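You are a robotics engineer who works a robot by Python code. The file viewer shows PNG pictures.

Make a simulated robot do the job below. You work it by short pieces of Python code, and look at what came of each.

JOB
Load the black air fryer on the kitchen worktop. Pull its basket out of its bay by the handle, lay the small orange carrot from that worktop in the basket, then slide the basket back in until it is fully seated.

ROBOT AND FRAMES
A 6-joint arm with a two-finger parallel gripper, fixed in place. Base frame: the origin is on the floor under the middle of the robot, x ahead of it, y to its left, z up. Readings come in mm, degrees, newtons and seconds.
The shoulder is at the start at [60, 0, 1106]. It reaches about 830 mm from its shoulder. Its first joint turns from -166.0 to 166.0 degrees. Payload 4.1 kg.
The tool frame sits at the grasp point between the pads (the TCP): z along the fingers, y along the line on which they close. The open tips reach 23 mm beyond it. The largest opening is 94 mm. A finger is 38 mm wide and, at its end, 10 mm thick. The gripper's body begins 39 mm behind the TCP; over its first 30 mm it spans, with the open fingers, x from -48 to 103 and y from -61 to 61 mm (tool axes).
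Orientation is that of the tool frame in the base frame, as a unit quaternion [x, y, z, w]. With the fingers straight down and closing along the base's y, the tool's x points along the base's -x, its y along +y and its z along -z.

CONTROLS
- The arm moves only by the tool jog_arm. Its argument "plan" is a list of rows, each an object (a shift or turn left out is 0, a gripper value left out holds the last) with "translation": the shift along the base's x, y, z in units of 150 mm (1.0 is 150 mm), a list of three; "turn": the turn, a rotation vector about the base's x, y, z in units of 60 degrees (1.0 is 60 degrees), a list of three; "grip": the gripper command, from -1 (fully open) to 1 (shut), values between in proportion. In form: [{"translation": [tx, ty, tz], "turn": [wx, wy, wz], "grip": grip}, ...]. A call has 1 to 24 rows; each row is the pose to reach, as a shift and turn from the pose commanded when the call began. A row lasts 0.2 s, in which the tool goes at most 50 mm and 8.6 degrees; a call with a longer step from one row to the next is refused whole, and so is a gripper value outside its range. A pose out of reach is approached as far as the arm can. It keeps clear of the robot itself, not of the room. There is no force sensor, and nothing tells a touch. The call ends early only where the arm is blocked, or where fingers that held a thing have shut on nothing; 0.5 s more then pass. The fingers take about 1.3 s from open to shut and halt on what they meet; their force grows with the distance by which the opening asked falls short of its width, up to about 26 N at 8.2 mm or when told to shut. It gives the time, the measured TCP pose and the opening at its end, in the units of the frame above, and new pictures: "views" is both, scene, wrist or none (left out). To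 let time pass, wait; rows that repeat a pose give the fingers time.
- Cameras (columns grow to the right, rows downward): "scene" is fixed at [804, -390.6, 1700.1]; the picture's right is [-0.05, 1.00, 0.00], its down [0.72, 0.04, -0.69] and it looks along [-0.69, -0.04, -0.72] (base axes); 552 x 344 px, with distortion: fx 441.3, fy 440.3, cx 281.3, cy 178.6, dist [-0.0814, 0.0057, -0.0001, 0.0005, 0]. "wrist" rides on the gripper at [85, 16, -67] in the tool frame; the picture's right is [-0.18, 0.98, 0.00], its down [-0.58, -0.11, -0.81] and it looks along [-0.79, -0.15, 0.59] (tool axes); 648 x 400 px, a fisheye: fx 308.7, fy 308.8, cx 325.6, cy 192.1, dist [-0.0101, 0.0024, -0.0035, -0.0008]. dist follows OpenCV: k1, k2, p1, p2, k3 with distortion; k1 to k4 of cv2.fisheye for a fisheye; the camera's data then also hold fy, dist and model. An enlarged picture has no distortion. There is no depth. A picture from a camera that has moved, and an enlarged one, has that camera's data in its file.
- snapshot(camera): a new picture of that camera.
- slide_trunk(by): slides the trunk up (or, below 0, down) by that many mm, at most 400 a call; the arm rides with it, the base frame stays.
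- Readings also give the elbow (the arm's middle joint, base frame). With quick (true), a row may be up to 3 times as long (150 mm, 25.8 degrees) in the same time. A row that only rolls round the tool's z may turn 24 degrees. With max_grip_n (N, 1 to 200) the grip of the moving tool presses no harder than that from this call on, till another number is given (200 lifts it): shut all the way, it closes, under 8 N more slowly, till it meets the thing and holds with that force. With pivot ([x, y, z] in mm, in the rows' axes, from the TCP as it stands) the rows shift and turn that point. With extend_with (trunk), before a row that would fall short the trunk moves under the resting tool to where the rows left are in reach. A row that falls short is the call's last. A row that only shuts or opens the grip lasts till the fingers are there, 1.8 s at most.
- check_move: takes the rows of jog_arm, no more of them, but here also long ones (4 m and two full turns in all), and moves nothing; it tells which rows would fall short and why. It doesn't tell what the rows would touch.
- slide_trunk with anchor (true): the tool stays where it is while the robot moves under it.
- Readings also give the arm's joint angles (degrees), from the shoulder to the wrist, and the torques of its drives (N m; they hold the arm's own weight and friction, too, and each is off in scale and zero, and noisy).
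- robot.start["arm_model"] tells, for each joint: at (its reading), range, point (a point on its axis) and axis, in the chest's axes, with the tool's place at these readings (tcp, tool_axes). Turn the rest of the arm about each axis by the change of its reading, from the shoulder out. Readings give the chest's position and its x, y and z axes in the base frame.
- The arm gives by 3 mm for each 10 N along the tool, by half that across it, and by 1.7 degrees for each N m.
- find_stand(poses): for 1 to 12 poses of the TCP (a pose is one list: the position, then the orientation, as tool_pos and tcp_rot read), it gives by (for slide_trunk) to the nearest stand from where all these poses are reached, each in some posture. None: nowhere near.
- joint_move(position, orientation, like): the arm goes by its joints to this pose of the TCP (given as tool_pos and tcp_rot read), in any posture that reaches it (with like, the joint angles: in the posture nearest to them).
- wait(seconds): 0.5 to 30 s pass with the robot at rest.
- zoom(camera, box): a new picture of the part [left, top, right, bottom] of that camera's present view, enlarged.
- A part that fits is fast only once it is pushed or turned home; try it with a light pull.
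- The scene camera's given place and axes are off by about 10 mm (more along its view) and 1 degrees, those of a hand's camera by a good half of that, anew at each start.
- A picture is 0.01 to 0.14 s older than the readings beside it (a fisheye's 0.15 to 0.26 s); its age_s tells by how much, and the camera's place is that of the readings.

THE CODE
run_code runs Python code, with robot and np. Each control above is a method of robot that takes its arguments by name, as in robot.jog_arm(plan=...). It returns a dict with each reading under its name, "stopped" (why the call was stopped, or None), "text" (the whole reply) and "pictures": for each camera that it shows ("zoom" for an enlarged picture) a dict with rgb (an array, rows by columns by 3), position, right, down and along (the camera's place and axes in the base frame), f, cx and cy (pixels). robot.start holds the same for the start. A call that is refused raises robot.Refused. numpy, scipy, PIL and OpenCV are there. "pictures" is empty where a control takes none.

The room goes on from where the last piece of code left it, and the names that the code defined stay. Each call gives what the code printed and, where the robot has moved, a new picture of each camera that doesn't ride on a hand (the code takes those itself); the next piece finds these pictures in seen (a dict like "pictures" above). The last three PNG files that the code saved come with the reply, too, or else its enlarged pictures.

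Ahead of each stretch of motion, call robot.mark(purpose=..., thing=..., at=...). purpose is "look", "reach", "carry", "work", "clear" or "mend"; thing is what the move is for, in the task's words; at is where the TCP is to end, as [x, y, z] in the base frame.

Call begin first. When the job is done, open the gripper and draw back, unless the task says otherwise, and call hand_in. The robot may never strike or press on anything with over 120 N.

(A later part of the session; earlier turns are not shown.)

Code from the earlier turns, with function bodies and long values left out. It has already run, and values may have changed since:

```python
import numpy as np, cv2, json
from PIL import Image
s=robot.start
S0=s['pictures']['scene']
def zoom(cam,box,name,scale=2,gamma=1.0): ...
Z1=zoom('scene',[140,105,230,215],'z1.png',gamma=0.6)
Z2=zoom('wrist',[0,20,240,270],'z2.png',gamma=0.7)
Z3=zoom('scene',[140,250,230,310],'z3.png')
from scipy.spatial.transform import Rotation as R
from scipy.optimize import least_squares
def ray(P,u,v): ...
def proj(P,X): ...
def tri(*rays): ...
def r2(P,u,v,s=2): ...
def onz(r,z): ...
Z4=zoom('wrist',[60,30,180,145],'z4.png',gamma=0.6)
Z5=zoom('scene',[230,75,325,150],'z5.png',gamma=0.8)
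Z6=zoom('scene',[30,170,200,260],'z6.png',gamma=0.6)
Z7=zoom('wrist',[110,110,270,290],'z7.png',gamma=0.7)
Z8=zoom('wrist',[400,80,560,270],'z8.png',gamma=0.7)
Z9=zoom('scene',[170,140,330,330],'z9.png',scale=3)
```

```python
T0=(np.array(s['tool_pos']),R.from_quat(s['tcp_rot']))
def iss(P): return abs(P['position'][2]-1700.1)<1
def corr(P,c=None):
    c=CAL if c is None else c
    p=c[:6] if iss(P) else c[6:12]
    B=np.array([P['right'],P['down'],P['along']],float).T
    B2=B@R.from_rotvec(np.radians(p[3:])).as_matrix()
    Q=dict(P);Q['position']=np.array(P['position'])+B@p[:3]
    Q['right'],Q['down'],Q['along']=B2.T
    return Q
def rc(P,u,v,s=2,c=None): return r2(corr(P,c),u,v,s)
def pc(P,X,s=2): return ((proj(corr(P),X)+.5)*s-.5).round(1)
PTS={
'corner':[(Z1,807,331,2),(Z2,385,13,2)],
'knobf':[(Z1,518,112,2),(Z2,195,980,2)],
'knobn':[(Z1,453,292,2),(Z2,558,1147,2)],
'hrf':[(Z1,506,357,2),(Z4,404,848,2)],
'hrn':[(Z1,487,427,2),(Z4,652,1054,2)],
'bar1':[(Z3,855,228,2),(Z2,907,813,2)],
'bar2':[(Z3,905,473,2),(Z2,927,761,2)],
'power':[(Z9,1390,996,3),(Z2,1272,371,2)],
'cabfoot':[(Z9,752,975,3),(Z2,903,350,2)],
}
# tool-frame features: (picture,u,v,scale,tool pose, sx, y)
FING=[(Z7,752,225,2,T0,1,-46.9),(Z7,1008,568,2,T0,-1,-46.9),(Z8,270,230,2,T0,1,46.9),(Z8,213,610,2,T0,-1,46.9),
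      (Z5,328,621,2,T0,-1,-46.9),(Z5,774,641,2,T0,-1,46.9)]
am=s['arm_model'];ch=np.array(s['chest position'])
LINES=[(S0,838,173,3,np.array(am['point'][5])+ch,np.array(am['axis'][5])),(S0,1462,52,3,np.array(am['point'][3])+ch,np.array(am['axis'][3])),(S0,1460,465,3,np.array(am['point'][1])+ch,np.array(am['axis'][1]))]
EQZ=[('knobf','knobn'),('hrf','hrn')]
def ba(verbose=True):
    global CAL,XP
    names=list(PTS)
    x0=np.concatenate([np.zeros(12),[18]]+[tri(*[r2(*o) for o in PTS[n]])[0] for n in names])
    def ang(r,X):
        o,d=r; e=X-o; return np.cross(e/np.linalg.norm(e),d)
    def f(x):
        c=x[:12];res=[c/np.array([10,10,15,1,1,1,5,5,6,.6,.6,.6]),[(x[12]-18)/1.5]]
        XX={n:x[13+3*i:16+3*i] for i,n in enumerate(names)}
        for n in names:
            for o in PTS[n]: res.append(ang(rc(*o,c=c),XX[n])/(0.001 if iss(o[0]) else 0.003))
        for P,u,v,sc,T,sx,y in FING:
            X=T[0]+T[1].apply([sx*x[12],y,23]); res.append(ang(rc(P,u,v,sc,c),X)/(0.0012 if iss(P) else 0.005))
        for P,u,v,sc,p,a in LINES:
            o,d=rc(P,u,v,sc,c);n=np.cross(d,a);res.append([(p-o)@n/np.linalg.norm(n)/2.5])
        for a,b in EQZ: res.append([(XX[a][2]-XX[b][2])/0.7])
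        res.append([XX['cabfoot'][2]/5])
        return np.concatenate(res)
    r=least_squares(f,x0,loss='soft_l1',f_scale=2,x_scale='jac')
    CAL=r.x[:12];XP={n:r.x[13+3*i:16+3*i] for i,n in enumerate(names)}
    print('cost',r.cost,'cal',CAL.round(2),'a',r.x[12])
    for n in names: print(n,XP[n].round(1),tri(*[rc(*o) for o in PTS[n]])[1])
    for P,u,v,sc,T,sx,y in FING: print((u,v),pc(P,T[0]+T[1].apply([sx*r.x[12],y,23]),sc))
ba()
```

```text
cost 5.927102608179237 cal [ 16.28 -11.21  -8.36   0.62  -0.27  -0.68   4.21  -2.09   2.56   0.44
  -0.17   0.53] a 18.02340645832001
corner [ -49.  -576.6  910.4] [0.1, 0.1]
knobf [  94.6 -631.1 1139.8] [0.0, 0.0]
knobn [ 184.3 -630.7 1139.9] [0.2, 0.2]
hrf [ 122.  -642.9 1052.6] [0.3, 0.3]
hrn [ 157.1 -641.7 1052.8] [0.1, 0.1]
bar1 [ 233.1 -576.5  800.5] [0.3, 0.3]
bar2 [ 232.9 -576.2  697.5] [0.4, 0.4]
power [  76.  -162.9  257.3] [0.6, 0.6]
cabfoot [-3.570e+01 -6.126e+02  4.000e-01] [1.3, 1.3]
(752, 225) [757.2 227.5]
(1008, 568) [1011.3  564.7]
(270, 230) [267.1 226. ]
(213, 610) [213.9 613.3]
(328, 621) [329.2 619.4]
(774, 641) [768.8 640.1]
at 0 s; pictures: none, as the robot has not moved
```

```python
def onx(r,x): o,d=r; return (o+d*(x-o[0])/d[0]).round(1)
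def ony(r,y): o,d=r; return (o+d*(y-o[1])/d[1]).round(1)
print('handle near side')
for p in [(487,427),(490,458),(620,442),(670,458),(700,500),(707,560),(690,588),(660,597),(528,603),(523,575),(660,558),(652,490),(610,471)]:
    print(p,onx(rc(Z1,*p),157))
print('far side (wrist)')
for p in [(404,848),(470,790),(760,757),(900,685),(1045,520),(1010,505),(750,545),(705,585),(943,560)]:
    print(p,onx(rc(Z4,*p),121.5))
print('base plate',[onz(rc(Z6,*p),910.5) for p in [(158,523),(775,558)]])
print('side bottom',[onz(rc(Z6,*p),922) for p in [(243,513),(712,540),(830,548),(930,498),(1002,255)]])
print('side top',[onz(rc(Z6,*p),1070) for p in [(78,232),(618,272),(760,283),(850,232)]])
print('front bottom wrist',[onz(rc(Z4,*p),922) for p in [(445,2),(857,524),(1130,872),(1245,1020)]])
print('front top wrist',[onz(rc(Z4,*p),1070) for p in [(0,758),(737,1294)]])
print('worktop edge',[onz(rc(Z9,*p,3),910.5) for p in [(696,96),(483,1038)]],[onz(rc(Z7,*p),910.5) for p in [(942,0),(1295,618)]])
print('seam',[onx(rc(Z6,*p),267) for p in [(618,275),(718,540)]])
print('carrot',onz(rc(Z3,568,207),918),onz(rc(Z3,330,468),922), onz(rc(Z7,942,258),918))
print('carrot tri',tri(rc(Z3,568,207),rc(Z7,942,258)))
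print('carrot widths',[onz(rc(Z3,*p),921) for p in [(288,430),(388,508),(352,345),(455,435),(528,186),(593,232)]])
```

```text
handle near side
(487, 427) [ 157.  -641.6 1053.1]
(490, 458) [ 157.  -643.1 1037.9]
(620, 442) [ 157.  -596.5 1049. ]
(670, 458) [ 157.  -580.1 1042.4]
(700, 500) [ 157.  -572.1 1022.2]
(707, 560) [ 157.  -573.2  991.2]
(690, 588) [ 157.  -581.1  975.6]
(660, 597) [ 157.  -592.7  969.8]
(528, 603) [ 157.  -642.   962.6]
(523, 575) [ 157.  -641.4  977.9]
(660, 558) [ 157.  -590.   990.9]
(652, 490) [ 157.  -588.4 1026. ]
(610, 471) [ 157.  -601.9 1034.5]
far side (wrist)
(404, 848) [ 121.5 -641.3 1053.2]
(470, 790) [ 121.5 -641.5 1039.1]
(760, 757) [ 121.5 -587.9 1049. ]
(900, 685) [ 121.5 -573.8 1035.9]
(1045, 520) [ 121.5 -574.9  985.6]
(1010, 505) [ 121.5 -586.2  974.8]
(750, 545) [ 121.5 -642.3  963.4]
(705, 585) [ 121.5 -642.   978.1]
(943, 560) [ 121.5 -589.5  992.5]
base plate [array([ 259.8, -924.5,  910.5]), array([ 259.4, -701.5,  910.5])]
side bottom [array([ 261.3, -888.7,  922. ]), array([ 261.2, -720.9,  922. ]), array([ 261.7, -678.9,  922. ]), array([ 238.2, -649.3,  922. ]), array([ 123.5, -649. ,  922. ])]
side top [array([ 260.8, -888.4, 1070. ]), array([ 265.3, -714.6, 1070. ]), array([ 266.6, -669.6, 1070. ]), array([ 243.9, -647.4, 1070. ])]
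front bottom wrist [array([  56.7, -655.5,  922. ]), array([ 133. , -655.5,  922. ]), array([ 211. , -655.8,  922. ]), array([ 255.1, -656.3,  922. ])]
front top wrist [array([  96.7, -651.9, 1070. ]), array([ 192.1, -652.8, 1070. ])]
worktop edge [array([ -48. , -577.4,  910.5]), array([ 438.4, -577. ,  910.5])] [array([ 244.7, -577.7,  910.5]), array([ 471.2, -576.8,  910.5])]
seam [array([ 267. , -713.9, 1070.6]), array([ 267. , -715. ,  930.7])]
carrot [ 305.2 -605.2  918. ] [ 364.3 -634.7  922. ] [ 305.5 -607.6  918. ]
carrot tri (array([ 305. , -606.1,  918.5]), [1.0, 1.0])
carrot widths [array([ 356.8, -644.5,  921. ]), array([ 370.9, -622.8,  921. ]), array([ 338.8, -637.4,  921. ]), array([ 355.7, -614.3,  921. ]), array([ 303. , -612.8,  921. ]), array([ 312.1, -598.5,  921. ])]
at 0 s; pictures: none, as the robot has not moved
```

```python
from scipy.spatial.transform import Slerp
CMD=[np.array(s['tool_pos'],float),R.from_quat(s['tcp_rot'])]
def g_of(w): return float(np.clip(1-2*w/94,-1,1))
def ori(z,x):
    z=np.array(z,float);z/=np.linalg.norm(z);x=np.array(x,float);x-=z*(x@z);x/=np.linalg.norm(x)
    return R.from_matrix(np.array([x,np.cross(z,x),z]).T)
def rows_of(poses,base=None):
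    b=CMD if base is None else base
    out=[]
    for p in poses:
        r={'translation':((np.array(p[0])-b[0])/150).tolist(),'turn':(np.degrees((p[1]*b[1].inv()).as_rotvec())/60).tolist()}
        if len(p)>2 and p[2] is not None: r['grip']=float(p[2])
        out.append(r)
    return out
def ease(t): return t*t*(3-2*t)
def line(p1,r1,n,g=None,start=None):
    p0,r0=CMD if start is None else start[:2]
    sl=Slerp([0,1],R.concatenate([r0,r1]))
    return [(p0+(np.array(p1)-p0)*ease(i/n),sl(ease(i/n)),g) for i in range(1,n+1)]
def steps(poses):
    q=[CMD]+list(poses)
    return max(np.linalg.norm(b[0]-a[0]) for a,b in zip(q,q[1:])),max(np.degrees((b[1]*a[1].inv()).magnitude()) for a,b in zip(q,q[1:]))
def go(poses,**k):
    global LAST
    r=robot.jog_arm(plan=rows_of(poses),**k);LAST=r
    print(r['text'])
    if r['stopped']: print('STOPPED',r['stopped']); CMD[0]=np.array(r['tool_pos']);CMD[1]=R.from_quat(r['tcp_rot'])
    else: CMD[0]=np.array(poses[-1][0],float);CMD[1]=poses[-1][1]
    return r
a=np.radians(45)
RH=ori([0,-np.sin(a),-np.cos(a)],[0,1,0])
PH=np.array([139.4,-586,1026.])
PRE=PH-RH.apply([0,0,70])
path=line(PRE,RH,18,g_of(70))
print(steps(path))
print(robot.check_move(plan=rows_of(path+[(PH,RH),(PH+[0,100,0],RH),(PH+[0,220,0],RH),(PH+[0,250,60],RH)]))['text'])
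```

```text
(np.float64(12.236116611519236), np.float64(8.168002765635176))
would fall short: row 22 (row 22: joint 3 at its end (1 is at the shoulder); short by 45.0 mm and 0.0 degrees; the last pose is in reach with the trunk moved by -50.0 mm; with extend_with the robot looks for a place from which the rows are in reach)
at 0 s; pictures: scene
```

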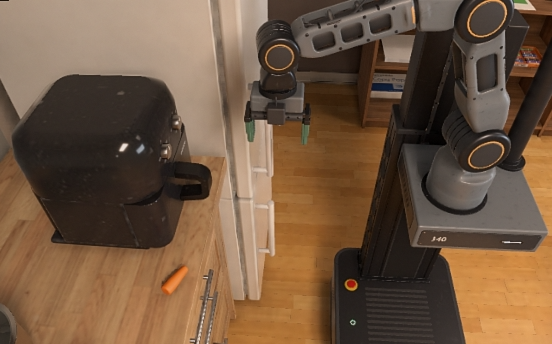

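```python
AT=np.array(am['at']);PT=np.array(am['point']);AX=np.array(am['axis']);JI=[0,1,3,4,5,6]
def fk(q,chest=ch):
    Rm=R.identity();t=np.zeros(3);pts=[]
    for i in range(7):
        pts.append(Rm.apply(PT[i])+t+chest)
        if i==2: continue
        r=R.from_rotvec(AX[i]/np.linalg.norm(AX[i])*np.radians(q[i]-AT[i]))
        t=Rm.apply(PT[i]-r.apply(PT[i]))+t;Rm=Rm*r
    return Rm.apply(am['tcp'])+t+chest,Rm*R.from_matrix(np.array(am['tool_axes']).T),np.array(pts)
def ik(p,r,q0=None,chest=ch):
    q0=AT.copy() if q0 is None else np.array(q0,float)
    def f(x):
        q=np.zeros(7);q[JI]=x;a,b,_=fk(q,chest);return np.r_[a-p,(b*r.inv()).as_rotvec()*300]
    o=least_squares(f,q0[JI]);q=np.zeros(7);q[JI]=o.x
    return q,np.linalg.norm(o.fun)
np.set_printoptions(suppress=True,linewidth=160)
for ad in (30,35,45):
    a=np.radians(ad);Rh=ori([0,-np.sin(a),-np.cos(a)],[0,1,0]);q=[80,11,0,95,0,50,0]
    for d in ([0,0,0],[0,150,0],[0,200,0],[0,230,60]):
        q,e=ik(PH+d,Rh,q);print(ad,d,q.round(),round(e,1))
PC=np.array([338,-621.5,936.])
ca=np.array([np.cos(np.radians(-26)),np.sin(np.radians(-26)),0]);cn=np.array([ca[1],-ca[0],0])
for al,ac in [(0,0),(15,0),(25,0),(35,0),(25,10),(20,15),(30,15)]:
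    z=np.tan(np.radians(al))*ca+np.tan(np.radians(ac))*cn+[0,0,-1]
    for dz in (0,50):
        Rc=ori(z,ca);q,e=ik(PC,Rc,[66,60,0,30,0,70,130],ch+[0,0,dz]);P=fk(q,ch+[0,0,dz])[2]
        print(al,ac,dz,q.round(),round(e,1),'elbow',P[3].round(),'j4',P[4].round(),'wrist',P[5].round())
```

```text
30 [0, 0, 0] [ 81.  35.   0.  90. -10.  26.  17.] 0.0
30 [0, 150, 0] [ 77.  12.   0. 125. -26.  14.  37.] 0.0
30 [0, 200, 0] [ 75.   5.   0. 135. -35.  13.  47.] 0.0
30 [0, 230, 60] [ 73.  -8.   0. 136. -21.  24.  33.] 0.0
35 [0, 0, 0] [ 81.  33.   0.  94. -17.  19.  24.] 0.0
35 [0, 150, 0] [ 77.  12.   0. 128. -52.  10.  63.] 0.0
35 [0, 200, 0] [ 74.   4.   0. 138. -67.  10.  80.] 0.0
35 [0, 230, 60] [ 73.  -9.   0. 139. -32.  19.  45.] 0.0
45 [0, 0, 0] [ 80.  32.   0. 101. -68.   7.  75.] 0.0
45 [0, 150, 0] [  76.   11.    0.  133. -131.   13.  142.] 0.0
45 [0, 200, 0] [  73.    4.    0.  143. -132.   16.  146.] 0.0
45 [0, 230, 60] [ 71. -11.   0. 145. -80.  13.  93.] 0.0
0 0 0 [ 66.  83.   0.  13.   0.  82. 140.] 24.3 elbow [ 188. -287. 1110.] j4 [ 233. -388. 1135.] wrist [ 326. -596. 1113.]
0 0 50 [ 66.  87.   0.  13.   0.  78. 140.] 25.5 elbow [ 188. -286. 1136.] j4 [ 234. -389. 1153.] wrist [ 326. -595. 1114.]
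15 0 0 [ 69.  75.   0.  29.  11.  65. 134.] 0.0 elbow [ 174. -289. 1152.] j4 [ 215. -394. 1162.] wrist [ 297. -601. 1107.]
15 0 50 [ 69.  81.   0.  26.  11.  62. 133.] 0.0 elbow [ 175. -292. 1171.] j4 [ 217. -398. 1174.] wrist [ 297. -601. 1107.]
25 0 0 [ 70.  67.   0.  46.  22.  51. 124.] 0.0 elbow [ 162. -284. 1195.] j4 [ 200. -390. 1186.] wrist [ 271. -589. 1096.]
25 0 50 [ 70.  73.   0.  44.  24.  47. 122.] 0.0 elbow [ 164. -290. 1216.] j4 [ 202. -396. 1200.] wrist [ 271. -589. 1096.]
35 0 0 [ 72.  63.   0.  56.  38.  42. 109.] 0.0 elbow [ 151. -281. 1214.] j4 [ 185. -387. 1193.] wrist [ 247. -577. 1081.]
35 0 50 [ 72.  69.   0.  54.  41.  39. 105.] 0.0 elbow [ 154. -289. 1234.] j4 [ 188. -394. 1206.] wrist [ 247. -577. 1081.]
25 10 0 [ 68.  62.   0.  56.  15.  38. 125.] 0.0 elbow [ 168. -272. 1221.] j4 [ 209. -376. 1202.] wrist [ 284. -564. 1094.]
25 10 50 [ 68.  68.   0.  54.  17.  34. 123.] 0.0 elbow [ 171. -281. 1242.] j4 [ 212. -383. 1216.] wrist [ 284. -564. 1094.]
20 15 0 [ 66.  62.   0.  55.   3.  38. 135.] 0.0 elbow [ 177. -268. 1221.] j4 [ 223. -371. 1203.] wrist [ 304. -557. 1097.]
20 15 50 [ 66.  68.   0.  54.   3.  34. 135.] 0.0 elbow [ 181. -277. 1242.] j4 [ 226. -378. 1217.] wrist [ 304. -557. 1097.]
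30 15 0 [ 68.  59.   0.  63.  20.  28. 118.] 0.0 elbow [ 166. -266. 1236.] j4 [ 207. -368. 1208.] wrist [ 278. -548. 1085.]
30 15 50 [ 68.  65.   0.  62.  23.  24. 115.] 0.0 elbow [ 170. -276. 1257.] j4 [ 210. -377. 1222.] wrist [ 278. -548. 1085.]
at 0 s; pictures: none, as the robot has not moved
```

```python
a=np.radians(20)
RH=ori([0,-np.sin(a),-np.cos(a)],[0,1,0])
PH=np.array([139.4,-586,1021.])
PRE=PH-RH.apply([0,0,70])
path=line(PRE,RH,17,g_of(70))
print(steps(path))
c=robot.check_move(plan=rows_of(path+[(PH,RH),(PH+[0,100,0],RH),(PH+[0,220,0],RH),(PH+[0,250,60],RH)]))['text'];print(c)
robot.mark(purpose='reach',thing='air fryer basket handle',at=PH.tolist())
r=go(path)
T1=(np.array(r['tool_pos']),R.from_quat(r['tcp_rot']))
def wrist(name,gamma=0.8):
    W=robot.snapshot(camera='wrist')['pictures']['wrist']
    Image.fromarray(((W['rgb']/255.)**gamma*255).astype(np.uint8)).resize((1296,800),Image.LANCZOS).save(name);return W
W1=wrist('w1.png')
Z10=zoom('scene',[150,115,260,205],'z10.png',gamma=0.6)
```

```text
(np.float64(14.274139308626093), np.float64(8.084306632267012))
every row is in reach
time: 3.8
tool_pos: [139.8, -562.3, 1085.3]
tcp_rot: [0.698, 0.695, -0.123, 0.122]
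width: 70.1
joint angles: [80.9, 29.8, 0.0, 84.6, -4.5, 46.0, 11.9]
joint torques: [-0.15, -16.38, -0.33, -7.63, -0.11, -0.32, 0.02]
elbow: [89.7, -180.8, 1358.5]
joints allow a turn about the tool's z of: [160.0, -180.0]
trunk travel left (down, up): [-536.0, 54.0]
chest position: [-0.2, 0.3, 1106.5]
chest axes: [[1.0, 0.0, 0.0], [0.0, 1.0, 0.0001], [0.0, -0.0001, 1.0]]
z10.png 3.81 times; it has an f, cx and cy of its own (347, 552, 3) {'position': array([ 804. , -390.6, 1700.1]), 'right': array([-0.0539,  0.9985,  0.    ]), 'down': array([ 0.723 ,  0.0391, -0.6898]), 'along': array([-0.6888, -0.0372, -0.724 ]), 'f': 1680.8, 'cx': 568.8, 'cy': 244.8, 'age_s': 0.031}
at 4 s; pictures: scene, w1.png, z10.png
```

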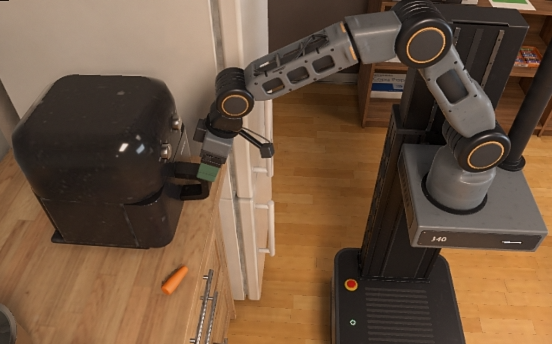

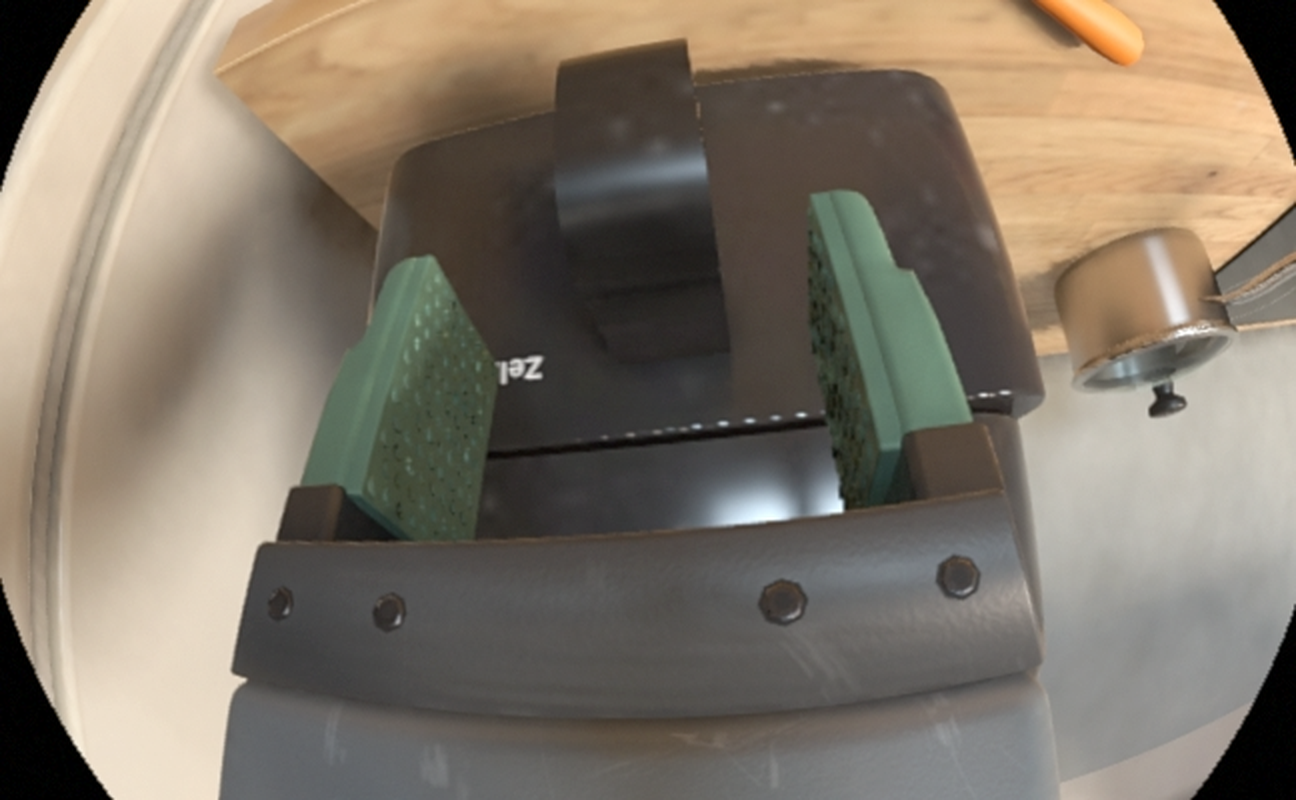

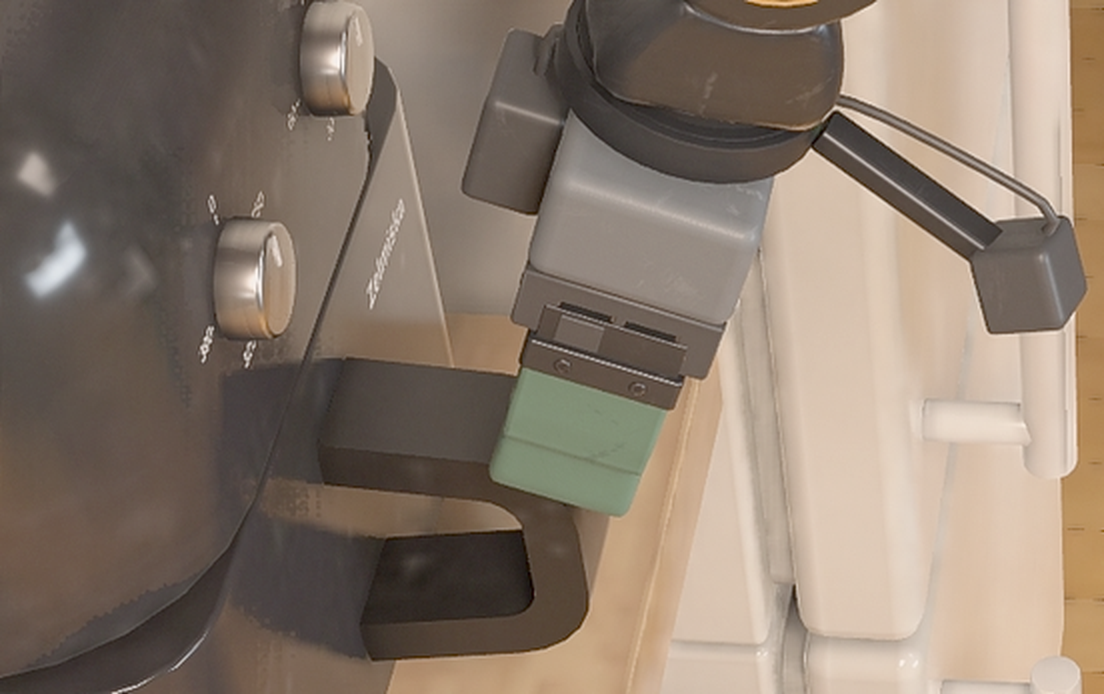

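```python
Z11=zoom('wrist',[235,10,415,215],'z11.png',gamma=0.6)
prof=[(-641.6,1053.1),(-596.5,1050),(-587.9,1048),(-580,1042.4),(-573.8,1034),(-572.1,1022.2),(-573.2,991.2),(-575,984),(-581.1,976),(-592.7,970),(-642,963)]
def overlay(name,P,polys,s=2):
    im=cv2.imread(name)
    for pl in polys:
        q=np.array([pc(P,X,s) for X in pl]).round().astype(np.int32)
        cv2.polylines(im,[q],False,(0,255,0),1,cv2.LINE_AA)
    cv2.imwrite(name,im)
overlay('z11.png',Z11,[[(x,y,z) for y,z in prof] for x in (121.8,157)]+[[(50,-642,1077),(230,-642,1077)],[(50,-642,937),(230,-642,937)]])
print(pc(W1,XP['corner']),pc(W1,[364.3,-634.7,922]))
print([pc(Z10,T1[0]+T1[1].apply([sx*18,44,23])) for sx in (-1,1)])
```

```text
z11.png 2.71 times; it has an f, cx and cy of its own (648, 648, 3) {'position': array([ 157.1, -460.7, 1120.1]), 'right': array([ 0.9821, -0.1784,  0.0609]), 'down': array([-0.1086, -0.2721,  0.9561]), 'along': array([-0.154 , -0.9457, -0.2865]), 'f': 837.9, 'cx': 325.9, 'cy': 583.8, 'age_s': 0.21}
[210.1  72.2] [1124.    30.3]
[array([484.7, 480.5]), array([614.8, 519. ])]
at 4 s; pictures: z11.png
```

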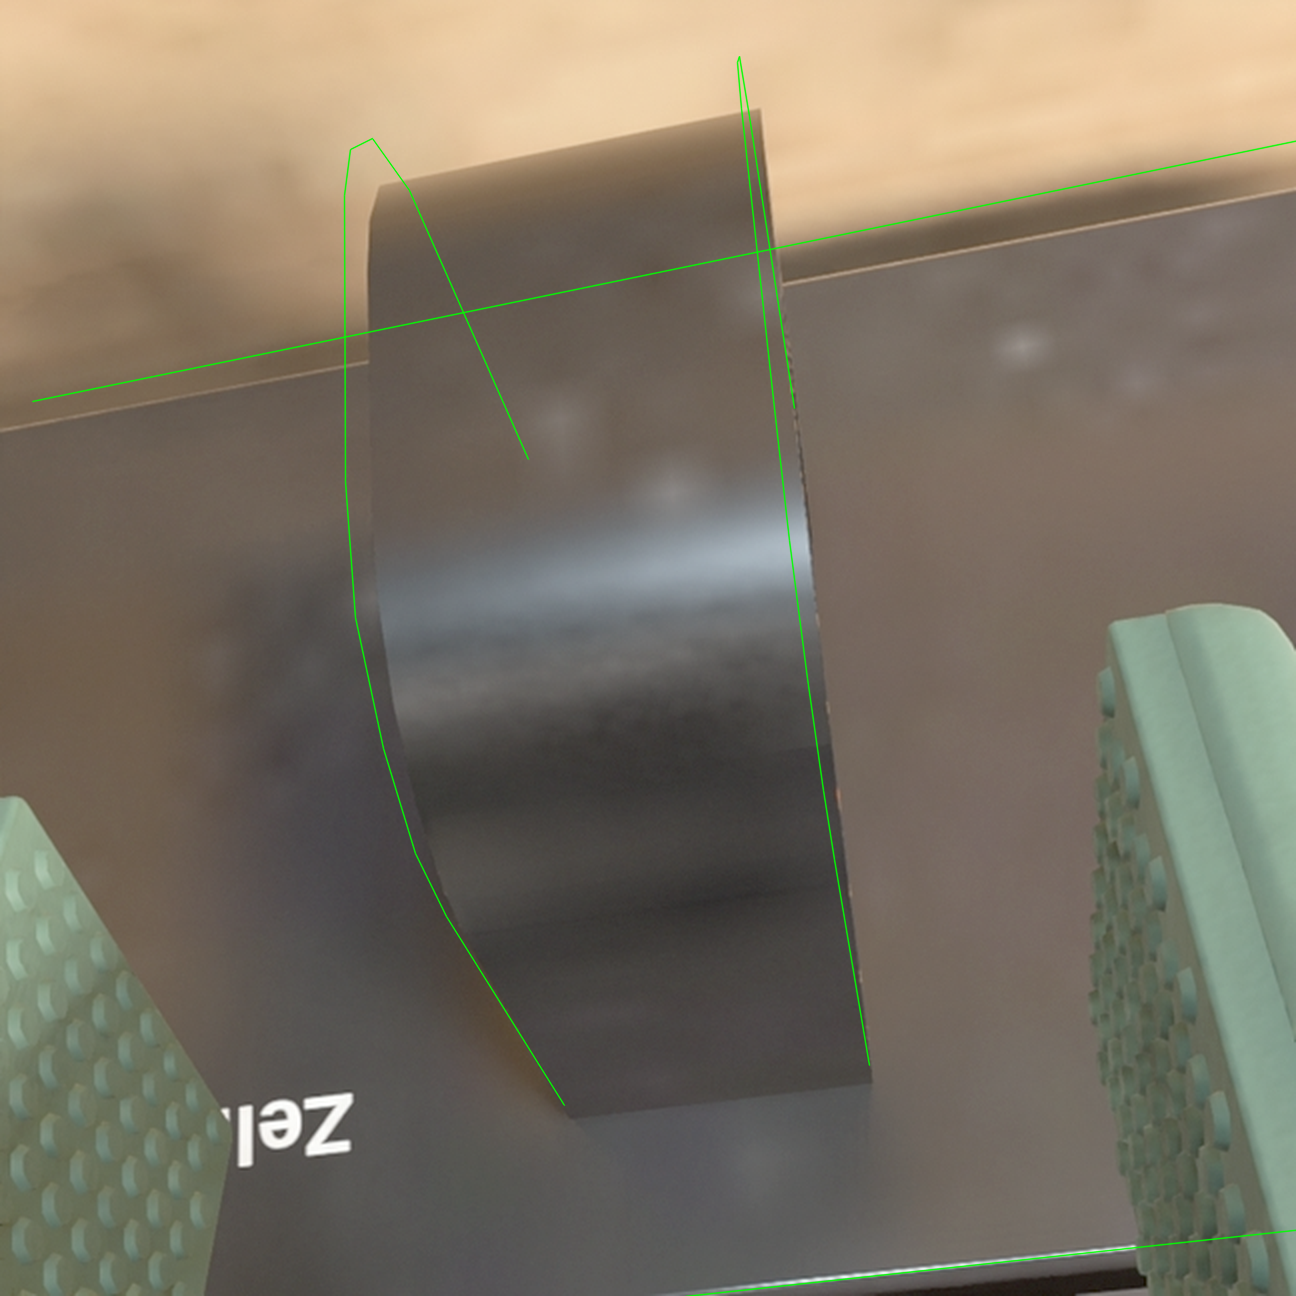

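```python
PTS['hrf'].append((Z11,571,1118,2));PTS['hrn'].append((Z11,872,1082,2))
PTS['corner'].append((W1,217,73,2))
PTS['Zt']=[(Z4,162,657,2),(Z11,350,1152,2)]
PTS['Zb']=[(Z4,207,634,2),(Z11,353,1094,2)]
PTS['spot']=[(Z4,1052,722,2),(Z11,562,420,2)]
PTS.pop('spot')
q1=np.array(r['joint angles']);P1=fk(q1)[2]
ax1=R.from_rotvec([0,0,-np.radians(q1[0]-AT[0])]).apply(AX[1])
ba()
print('handle near side')
xn=XP['hrn'][0];xf=XP['hrf'][0]
prof=[]
for p in [(487,427),(620,442),(670,458),(700,500),(707,560),(690,588),(660,597),(528,603)]:
    X=onx(rc(Z1,*p),xn);print(p,X);prof.append(X[1:])
print([ony(rc(Z11,*p),-574) for p in [(370,500),(805,500),(370,220),(762,120)]])
print('front bottom',[ony(rc(Z11,*p),XP['hrn'][1]) for p in [(0,430),(1295,189)]],[ony(rc(Z4,*p),XP['hrn'][1]) for p in [(445,2),(857,524),(1130,872)]])
print('front top',[onz(rc(Z4,*p),1078) for p in [(0,758),(737,1294)]],[onz(rc(Z11,*p),1078) for p in [(700,1293),(1135,1247)]])
print('base plate',[onz(rc(Z6,*p),914) for p in [(158,523),(775,558)]])
print('side bottom',[onz(rc(Z6,*p),930) for p in [(243,513),(712,540)]])
print('worktop edge',[onz(rc(Z9,*p,3),914) for p in [(696,96),(483,1038)]],[onz(rc(Z7,*p),914) for p in [(942,0),(1295,618)]])
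```

```text
cost 7.406826551978944 cal [ 20.14 -11.08 -10.31   0.62  -0.55  -0.4    5.    -2.26   2.38   0.37  -0.47   0.22] a 18.051170292266757
corner [ -49.8 -579.1  909.9] [0.5, 0.1, 0.6]
knobf [  94.4 -631.7 1141.2] [0.0, 0.0]
knobn [ 184.3 -631.4 1141.3] [0.2, 0.2]
hrf [ 121.8 -644.2 1054.1] [0.2, 0.4, 0.3]
hrn [ 156.9 -643.1 1054.3] [0.1, 0.1, 0.2]
bar1 [ 233.2 -579.5  800.7] [0.2, 0.2]
bar2 [ 233.1 -580.   697.3] [0.3, 0.3]
power [  76.1 -168.6  253.3] [0.8, 0.8]
cabfoot [ -35.5 -621.1   -0.1] [1.5, 1.5]
Zt [  95.  -642.9 1055.3] [0.2, 0.2]
Zb [  95.3 -643.4 1048. ] [0.1, 0.1]
(752, 225) [759.1 224.4]
(1008, 568) [1012.8  561.6]
(270, 230) [266.1 229.1]
(213, 610) [213.6 616.4]
(328, 621) [330.4 621. ]
(774, 641) [769.  639.4]
handle near side
(487, 427) [ 156.9 -642.9 1054.3]
(620, 442) [ 156.9 -597.7 1049.9]
(670, 458) [ 156.9 -581.4 1043.2]
(700, 500) [ 156.9 -573.5 1022.8]
(707, 560) [ 156.9 -574.8  991.7]
(690, 588) [ 156.9 -582.8  976.2]
(660, 597) [ 156.9 -594.5  970.5]
(528, 603) [ 156.9 -644.   963.6]
[array([ 123. , -574. , 1022.9]), array([ 158.4, -574. , 1030.4]), array([ 123.4, -574. ,  993.7]), array([ 158.2, -574. ,  992. ])]
front bottom [array([  43.3, -643.1,  940.1]), array([ 221.2, -643.1,  943.1])] [array([  56. , -643.1,  940.8]), array([ 128.2, -643.1,  940.8]), array([ 201.6, -643.1,  941.3])]
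front top [array([  94.6, -642.8, 1078. ]), array([ 186.4, -643.7, 1078. ])] [array([ 136.4, -637.2, 1078. ]), array([ 181.8, -636.7, 1078. ])]
base plate [array([ 260.4, -927.1,  914. ]), array([ 261.1, -703.1,  914. ])]
side bottom [array([ 265.2, -888.1,  930. ]), array([ 265.9, -720.4,  930. ])]
worktop edge [array([ -45.3, -578.8,  914. ]), array([ 440.4, -578.4,  914. ])] [array([ 243. , -578.3,  914. ]), array([ 468. , -577.6,  914. ])]
at 4 s; pictures: none, as the robot has not moved
```

```python
PH=np.array([139.8,-587,1024.])
robot.mark(purpose='reach',thing='air fryer basket handle',at=PH.tolist())
r=go(line(PH,RH,6,g_of(70))+[(PH,RH,1)])
T2=(np.array(r['tool_pos']),R.from_quat(r['tcp_rot']))
W2=wrist('w2.png')
Z12=zoom('scene',[30,170,200,260],'z12.png',gamma=0.6)
Z13=zoom('scene',[150,115,260,205],'z13.png',gamma=0.6)
```

```text
time: 6.5
tool_pos: [139.3, -587.6, 1023.5]
tcp_rot: [0.697, 0.696, -0.122, 0.122]
width: 35.9
joint angles: [81.3, 38.9, 0.0, 81.2, -4.8, 40.5, 11.9]
joint torques: [-0.3, -18.37, -0.44, -7.44, 0.07, -0.31, 0.01]
elbow: [94.9, -223.4, 1327.5]
joints allow a turn about the tool's z of: [160.0, -180.0]
trunk travel left (down, up): [-536.0, 54.0]
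chest position: [-0.3, 0.3, 1106.5]
chest axes: [[1.0, -0.0001, 0.0001], [0.0001, 1.0, 0.0], [-0.0001, 0.0, 1.0]]
z12.png 3.10 times; it has an f, cx and cy of its own (347, 552, 3) {'position': array([ 804. , -390.6, 1700.1]), 'right': array([-0.0539,  0.9985,  0.    ]), 'down': array([ 0.723 ,  0.0391, -0.6898]), 'along': array([-0.6888, -0.0372, -0.724 ]), 'f': 1369.8, 'cx': 805.0, 'cy': 56.3, 'age_s': 0.032}
z13.png 3.81 times; it has an f, cx and cy of its own (347, 552, 3) {'position': array([ 804. , -390.6, 1700.1]), 'right': array([-0.0539,  0.9985,  0.    ]), 'down': array([ 0.723 ,  0.0391, -0.6898]), 'along': array([-0.6888, -0.0372, -0.724 ]), 'f': 1680.8, 'cx': 568.8, 'cy': 244.8, 'age_s': 0.032}
at 7 s; pictures: scene, w2.png, z12.png, z13.png
```

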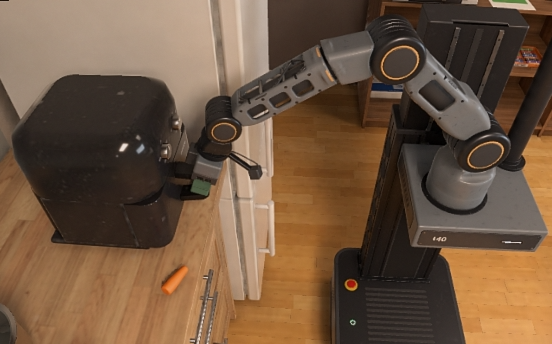

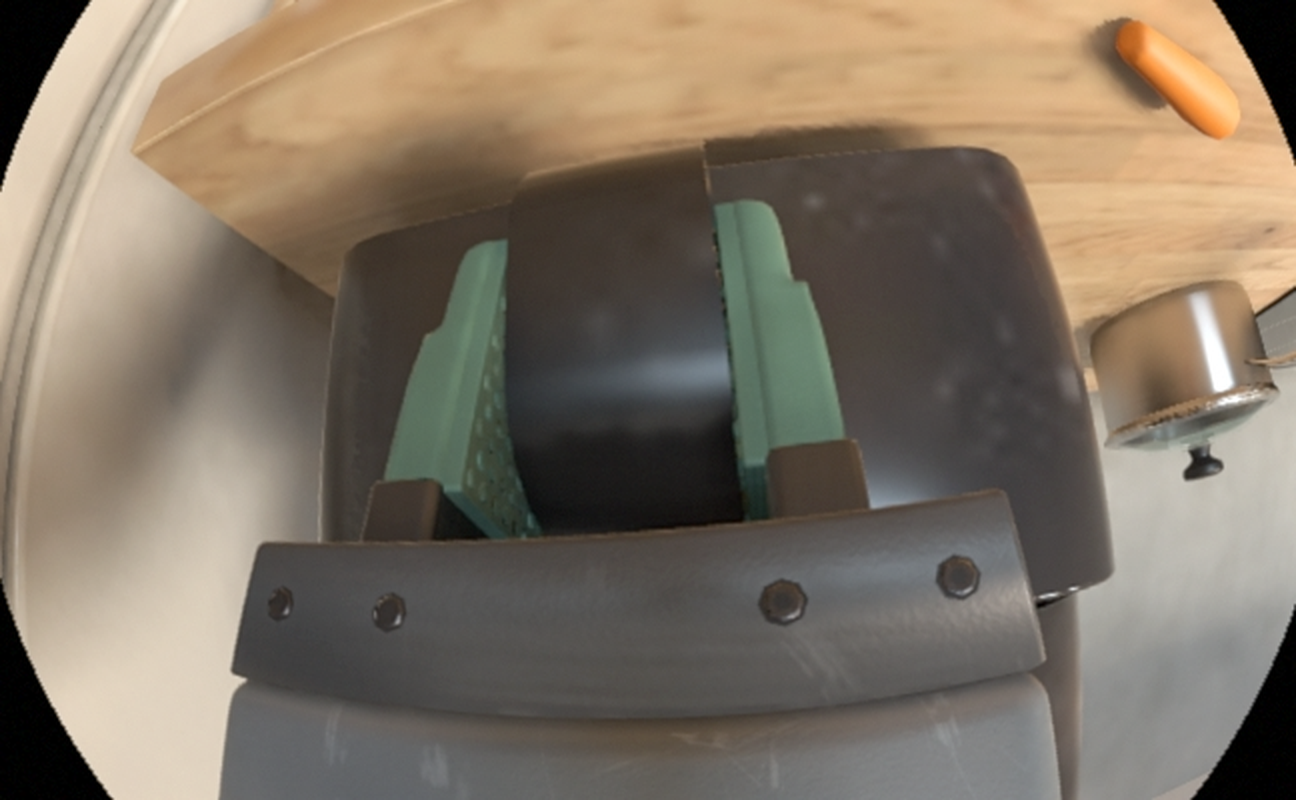

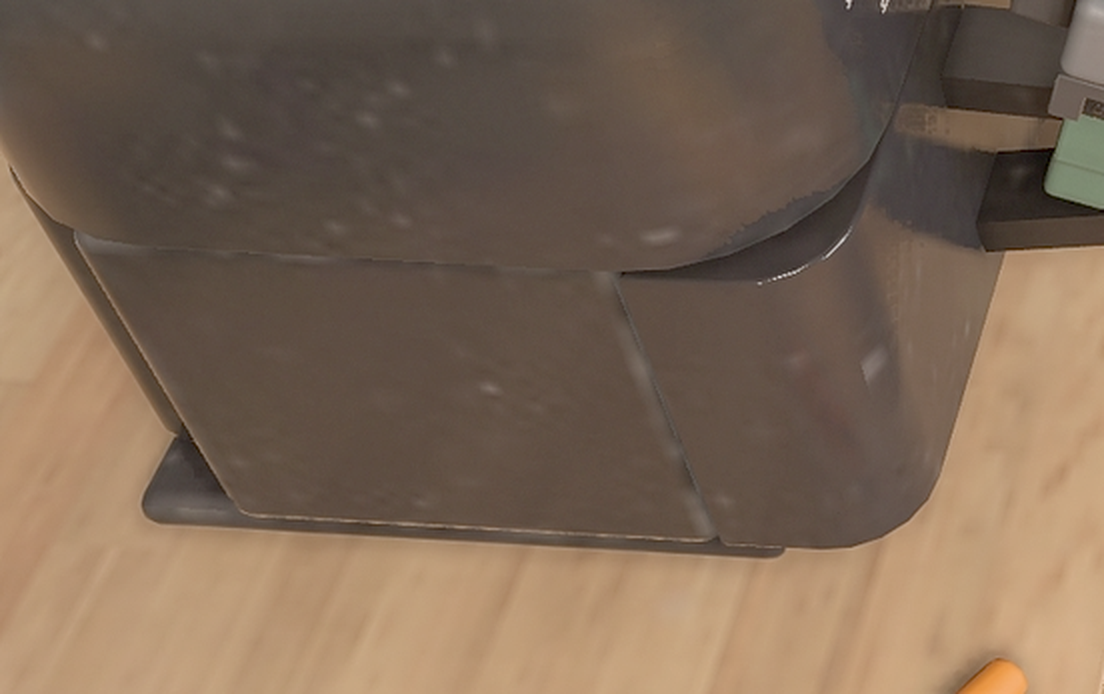

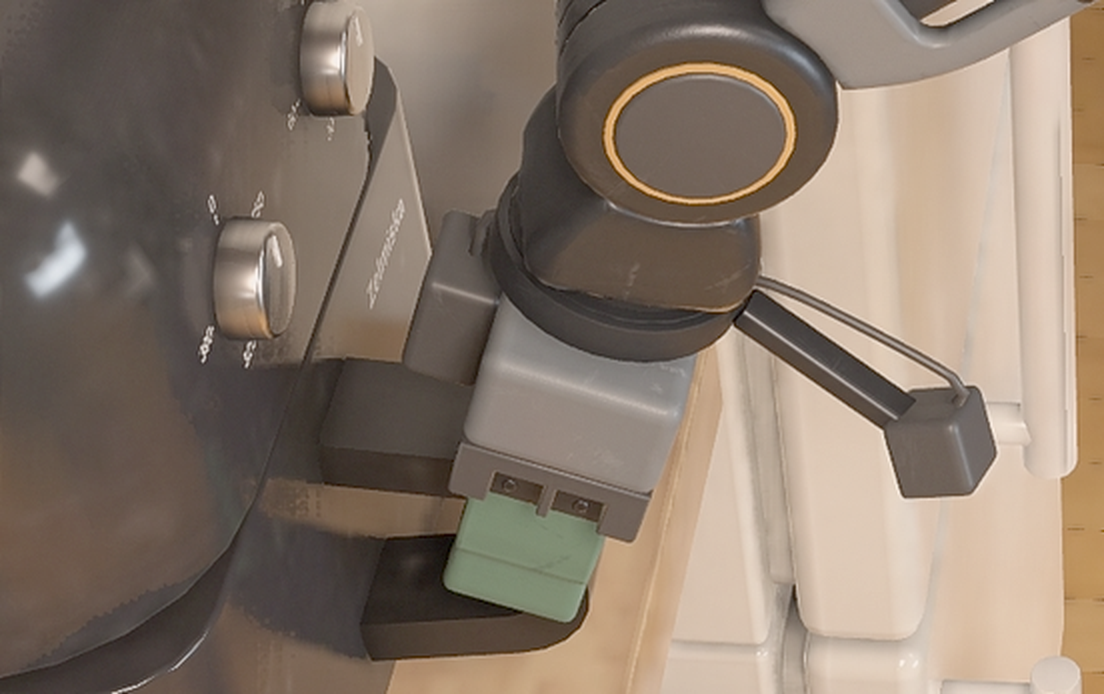

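```python
Z14=zoom('wrist',[540,0,635,85],'z14.png',scale=1)
robot.mark(purpose='work',thing='air fryer basket handle',at=(PH+[0,110,0]).tolist())
r=go(line(PH+[0,110,0],RH,12,1))
W3=wrist('w3.png')
Z15=zoom('scene',[30,170,200,260],'z15.png',gamma=0.6)
Z16=zoom('scene',[110,110,300,260],'z16.png',scale=3,gamma=0.6)
```

```text
z14.png 1.23 times; it has an f, cx and cy of its own (648, 648, 3) {'position': array([ 157.5, -488.1, 1055.4]), 'right': array([ 0.9824, -0.1763,  0.0618]), 'down': array([-0.1091, -0.273 ,  0.9558]), 'along': array([-0.1516, -0.9458, -0.2874]), 'f': 380.8, 'cx': -168.8, 'cy': 816.5, 'age_s': 0.211}
time: 9.4
tool_pos: [139.3, -478.1, 1022.0]
tcp_rot: [0.696, 0.696, -0.124, 0.124]
width: 35.9
joint angles: [79.3, 21.4, 0.0, 109.8, -7.5, 29.2, 16.7]
joint torques: [3.49, -13.48, -0.11, -5.55, -0.18, 0.26, -0.2]
elbow: [87.7, -146.5, 1387.1]
joints allow a turn about the tool's z of: [150.0, -190.0]
trunk travel left (down, up): [-536.0, 54.0]
chest position: [0.7, 0.0, 1105.0]
chest axes: [[1.0, 0.0, -0.0007], [0.0, 1.0, 0.0001], [0.0007, -0.0001, 1.0]]
z15.png 3.10 times; it has an f, cx and cy of its own (347, 552, 3) {'position': array([ 804. , -390.6, 1700.1]), 'right': array([-0.0539,  0.9985,  0.    ]), 'down': array([ 0.723 ,  0.0391, -0.6898]), 'along': array([-0.6888, -0.0372, -0.724 ]), 'f': 1369.8, 'cx': 805.0, 'cy': 56.3, 'age_s': 0.04}
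z16.png 2.27 times; it has an f, cx and cy of its own (347, 552, 3) {'position': array([ 804. , -390.6, 1700.1]), 'right': array([-0.0539,  0.9985,  0.    ]), 'down': array([ 0.723 ,  0.0391, -0.6898]), 'along': array([-0.6888, -0.0372, -0.724 ]), 'f': 1001.8, 'cx': 452.3, 'cy': 158.3, 'age_s': 0.04}
at 9 s; pictures: scene, w3.png, z15.png, z16.png
```

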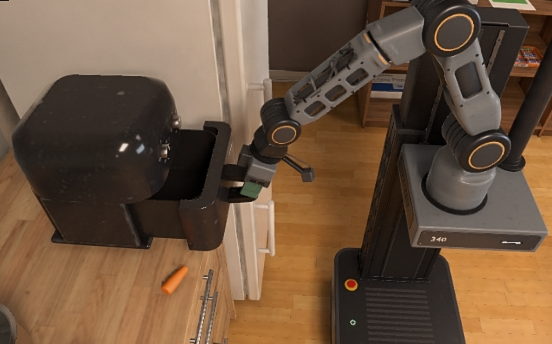

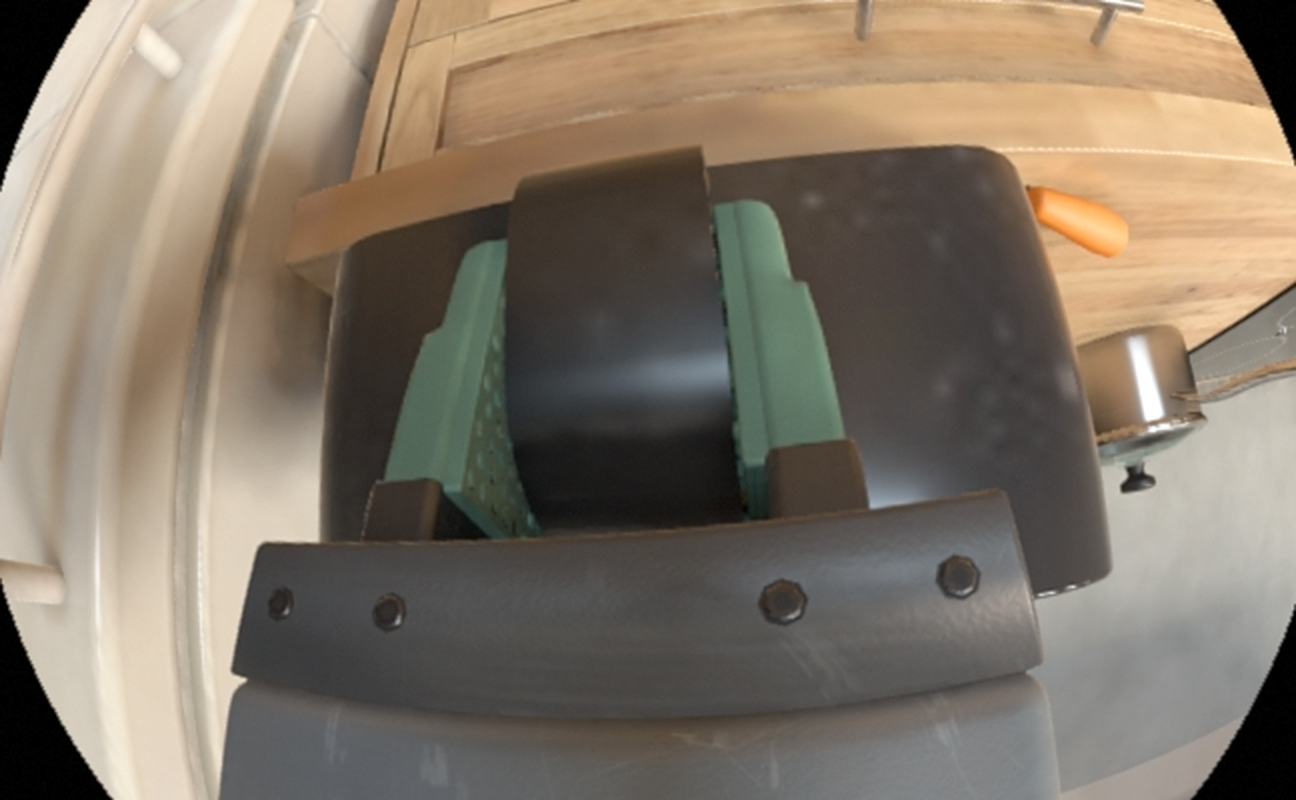

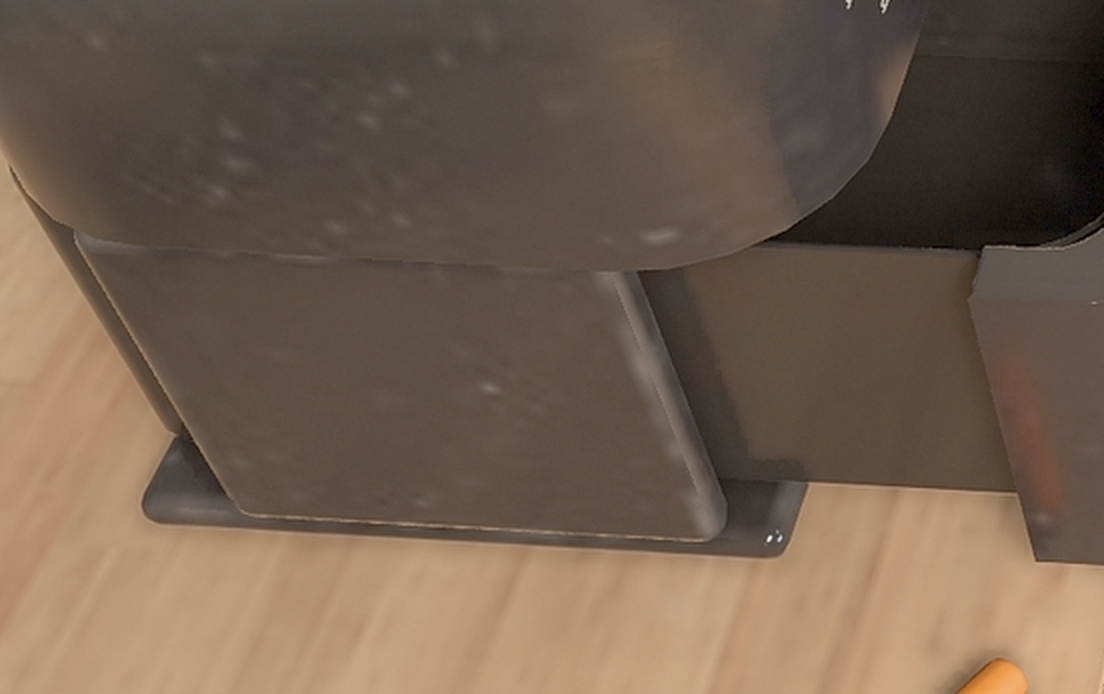

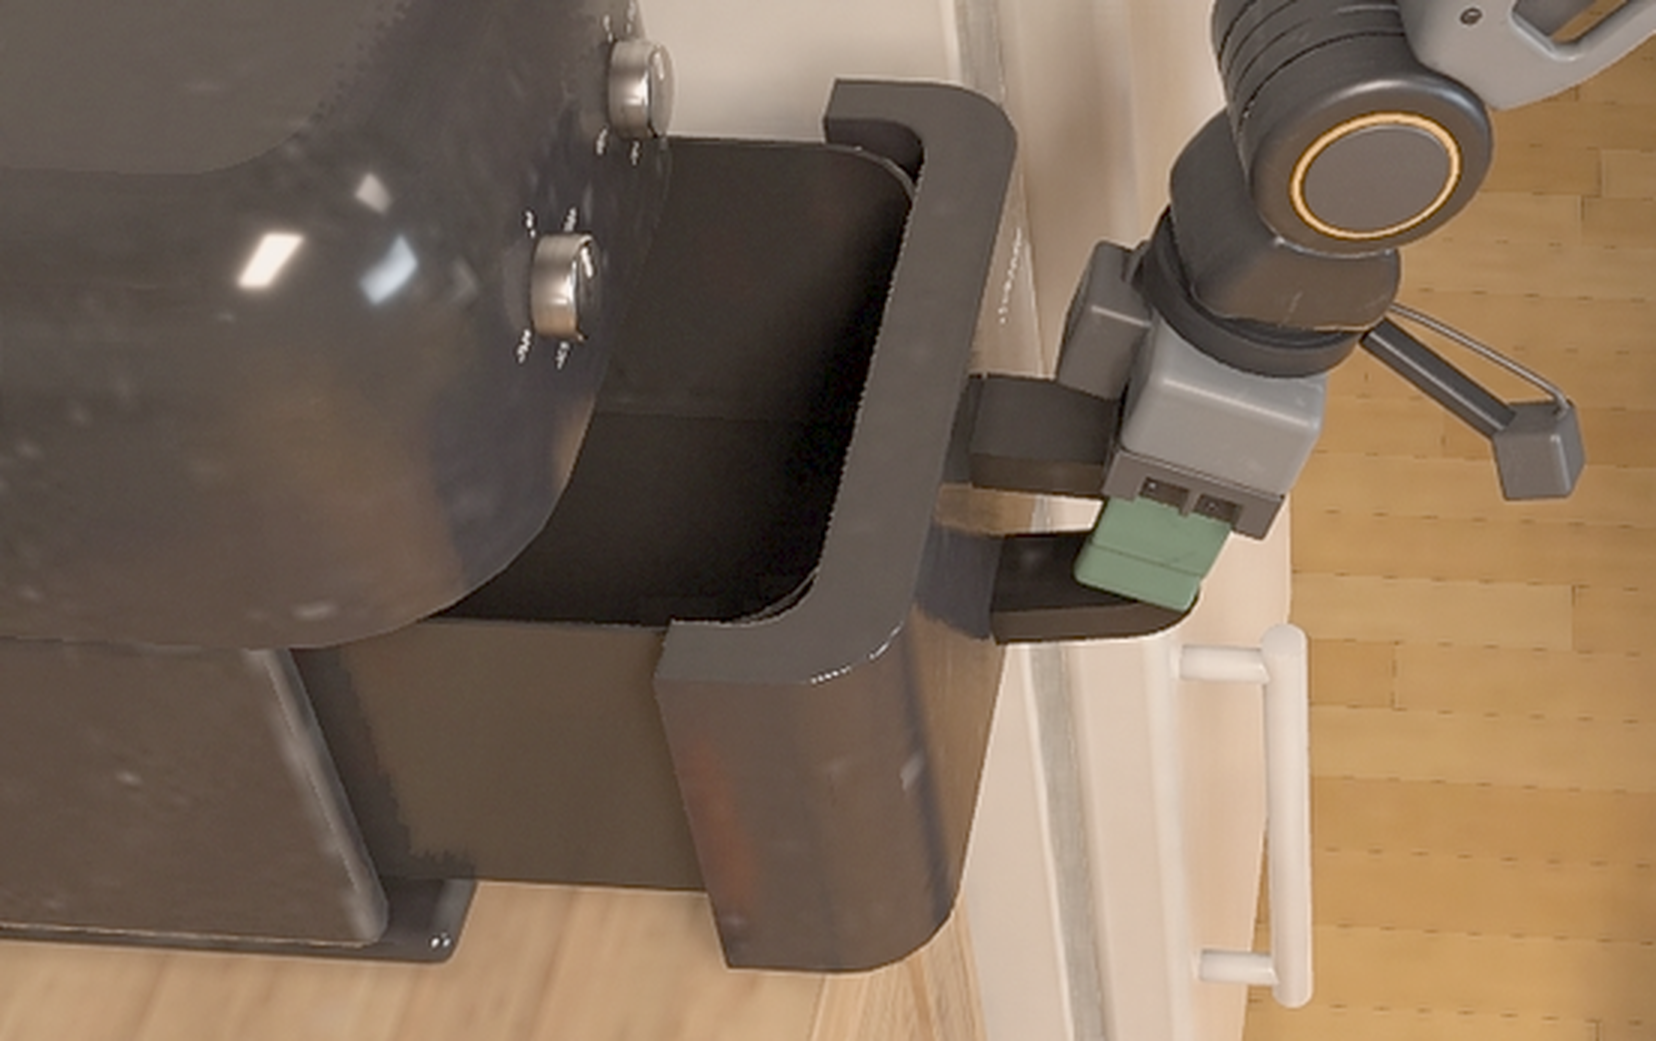

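```python
zt=1077
print('front piece top',[onz(rc(Z16,*p,3),zt) for p in [(835,80),(826,118),(672,621),(657,679),(920,180),(822,560),(1012,160),(905,615)]])
print('front piece rear edge',[onx(rc(Z16,*p,3),269) for p in [(657,679),(730,965)]],[onx(rc(Z15,*p),269) for p in [(970,298),(1036,560)]],[onx(rc(Z6,*p),269) for p in [(618,277),(720,543)]])
print('tub rim',[onz(rc(Z16,*p,3),1066) for p in [(670,138),(826,145),(430,620),(665,627)]])
print('tub bottom',[onx(rc(Z16,*p,3),247) for p in [(475,880),(705,890)]])
print('floor far edge',[onx(rc(Z16,*p,3),36) for p in [(600,412),(790,420)]])
print('upper body lower edge',[onz(rc(Z16,*p,3),1080) for p in [(290,648),(440,612),(545,525),(598,400),(660,230)]])
print('tub near rim', [onz(rc(Z15,*p),1066) for p in [(765,243),(980,251)]])
```

```text
front piece top [array([   5.9, -602.5, 1077. ]), array([  26.3, -601.7, 1077. ]), array([ 251.7, -602.8, 1077. ]), array([ 273.2, -602.1, 1077. ]), array([  56.1, -564.9, 1077. ]), array([ 225.8, -564.8, 1077. ]), array([  44.1, -536.2, 1077. ]), array([ 245.2, -537.3, 1077. ])]
front piece rear edge [array([ 269. , -604. , 1071.9]), array([ 269. , -604.4,  933.8])] [array([ 269. , -604.4, 1072. ]), array([ 269. , -605.3,  933.1])] [array([ 269. , -714.4, 1073.7]), array([ 269. , -715.9,  933. ])]
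tub rim [array([  26.8, -656.5, 1066. ]), array([  27.2, -603. , 1066. ]), array([ 246.3, -676.5, 1066. ]), array([ 244.6, -608.3, 1066. ])]
tub bottom [array([ 247. , -690.1,  941.1]), array([ 247. , -615.9,  942.2])]
floor far edge [array([  36. , -701.3,  942. ]), array([  36. , -630.7,  942.3])]
upper body lower edge [array([ 271.1, -706.1, 1080. ]), array([ 255.1, -667.9, 1080. ]), array([ 219.9, -646.9, 1080. ]), array([ 167.7, -644.1, 1080. ]), array([  89.4, -643.1, 1080. ])]
tub near rim [array([ 245.7, -676.6, 1066. ]), array([ 244.7, -607.9, 1066. ])]
at 9 s; pictures: none, as the robot has not moved
```

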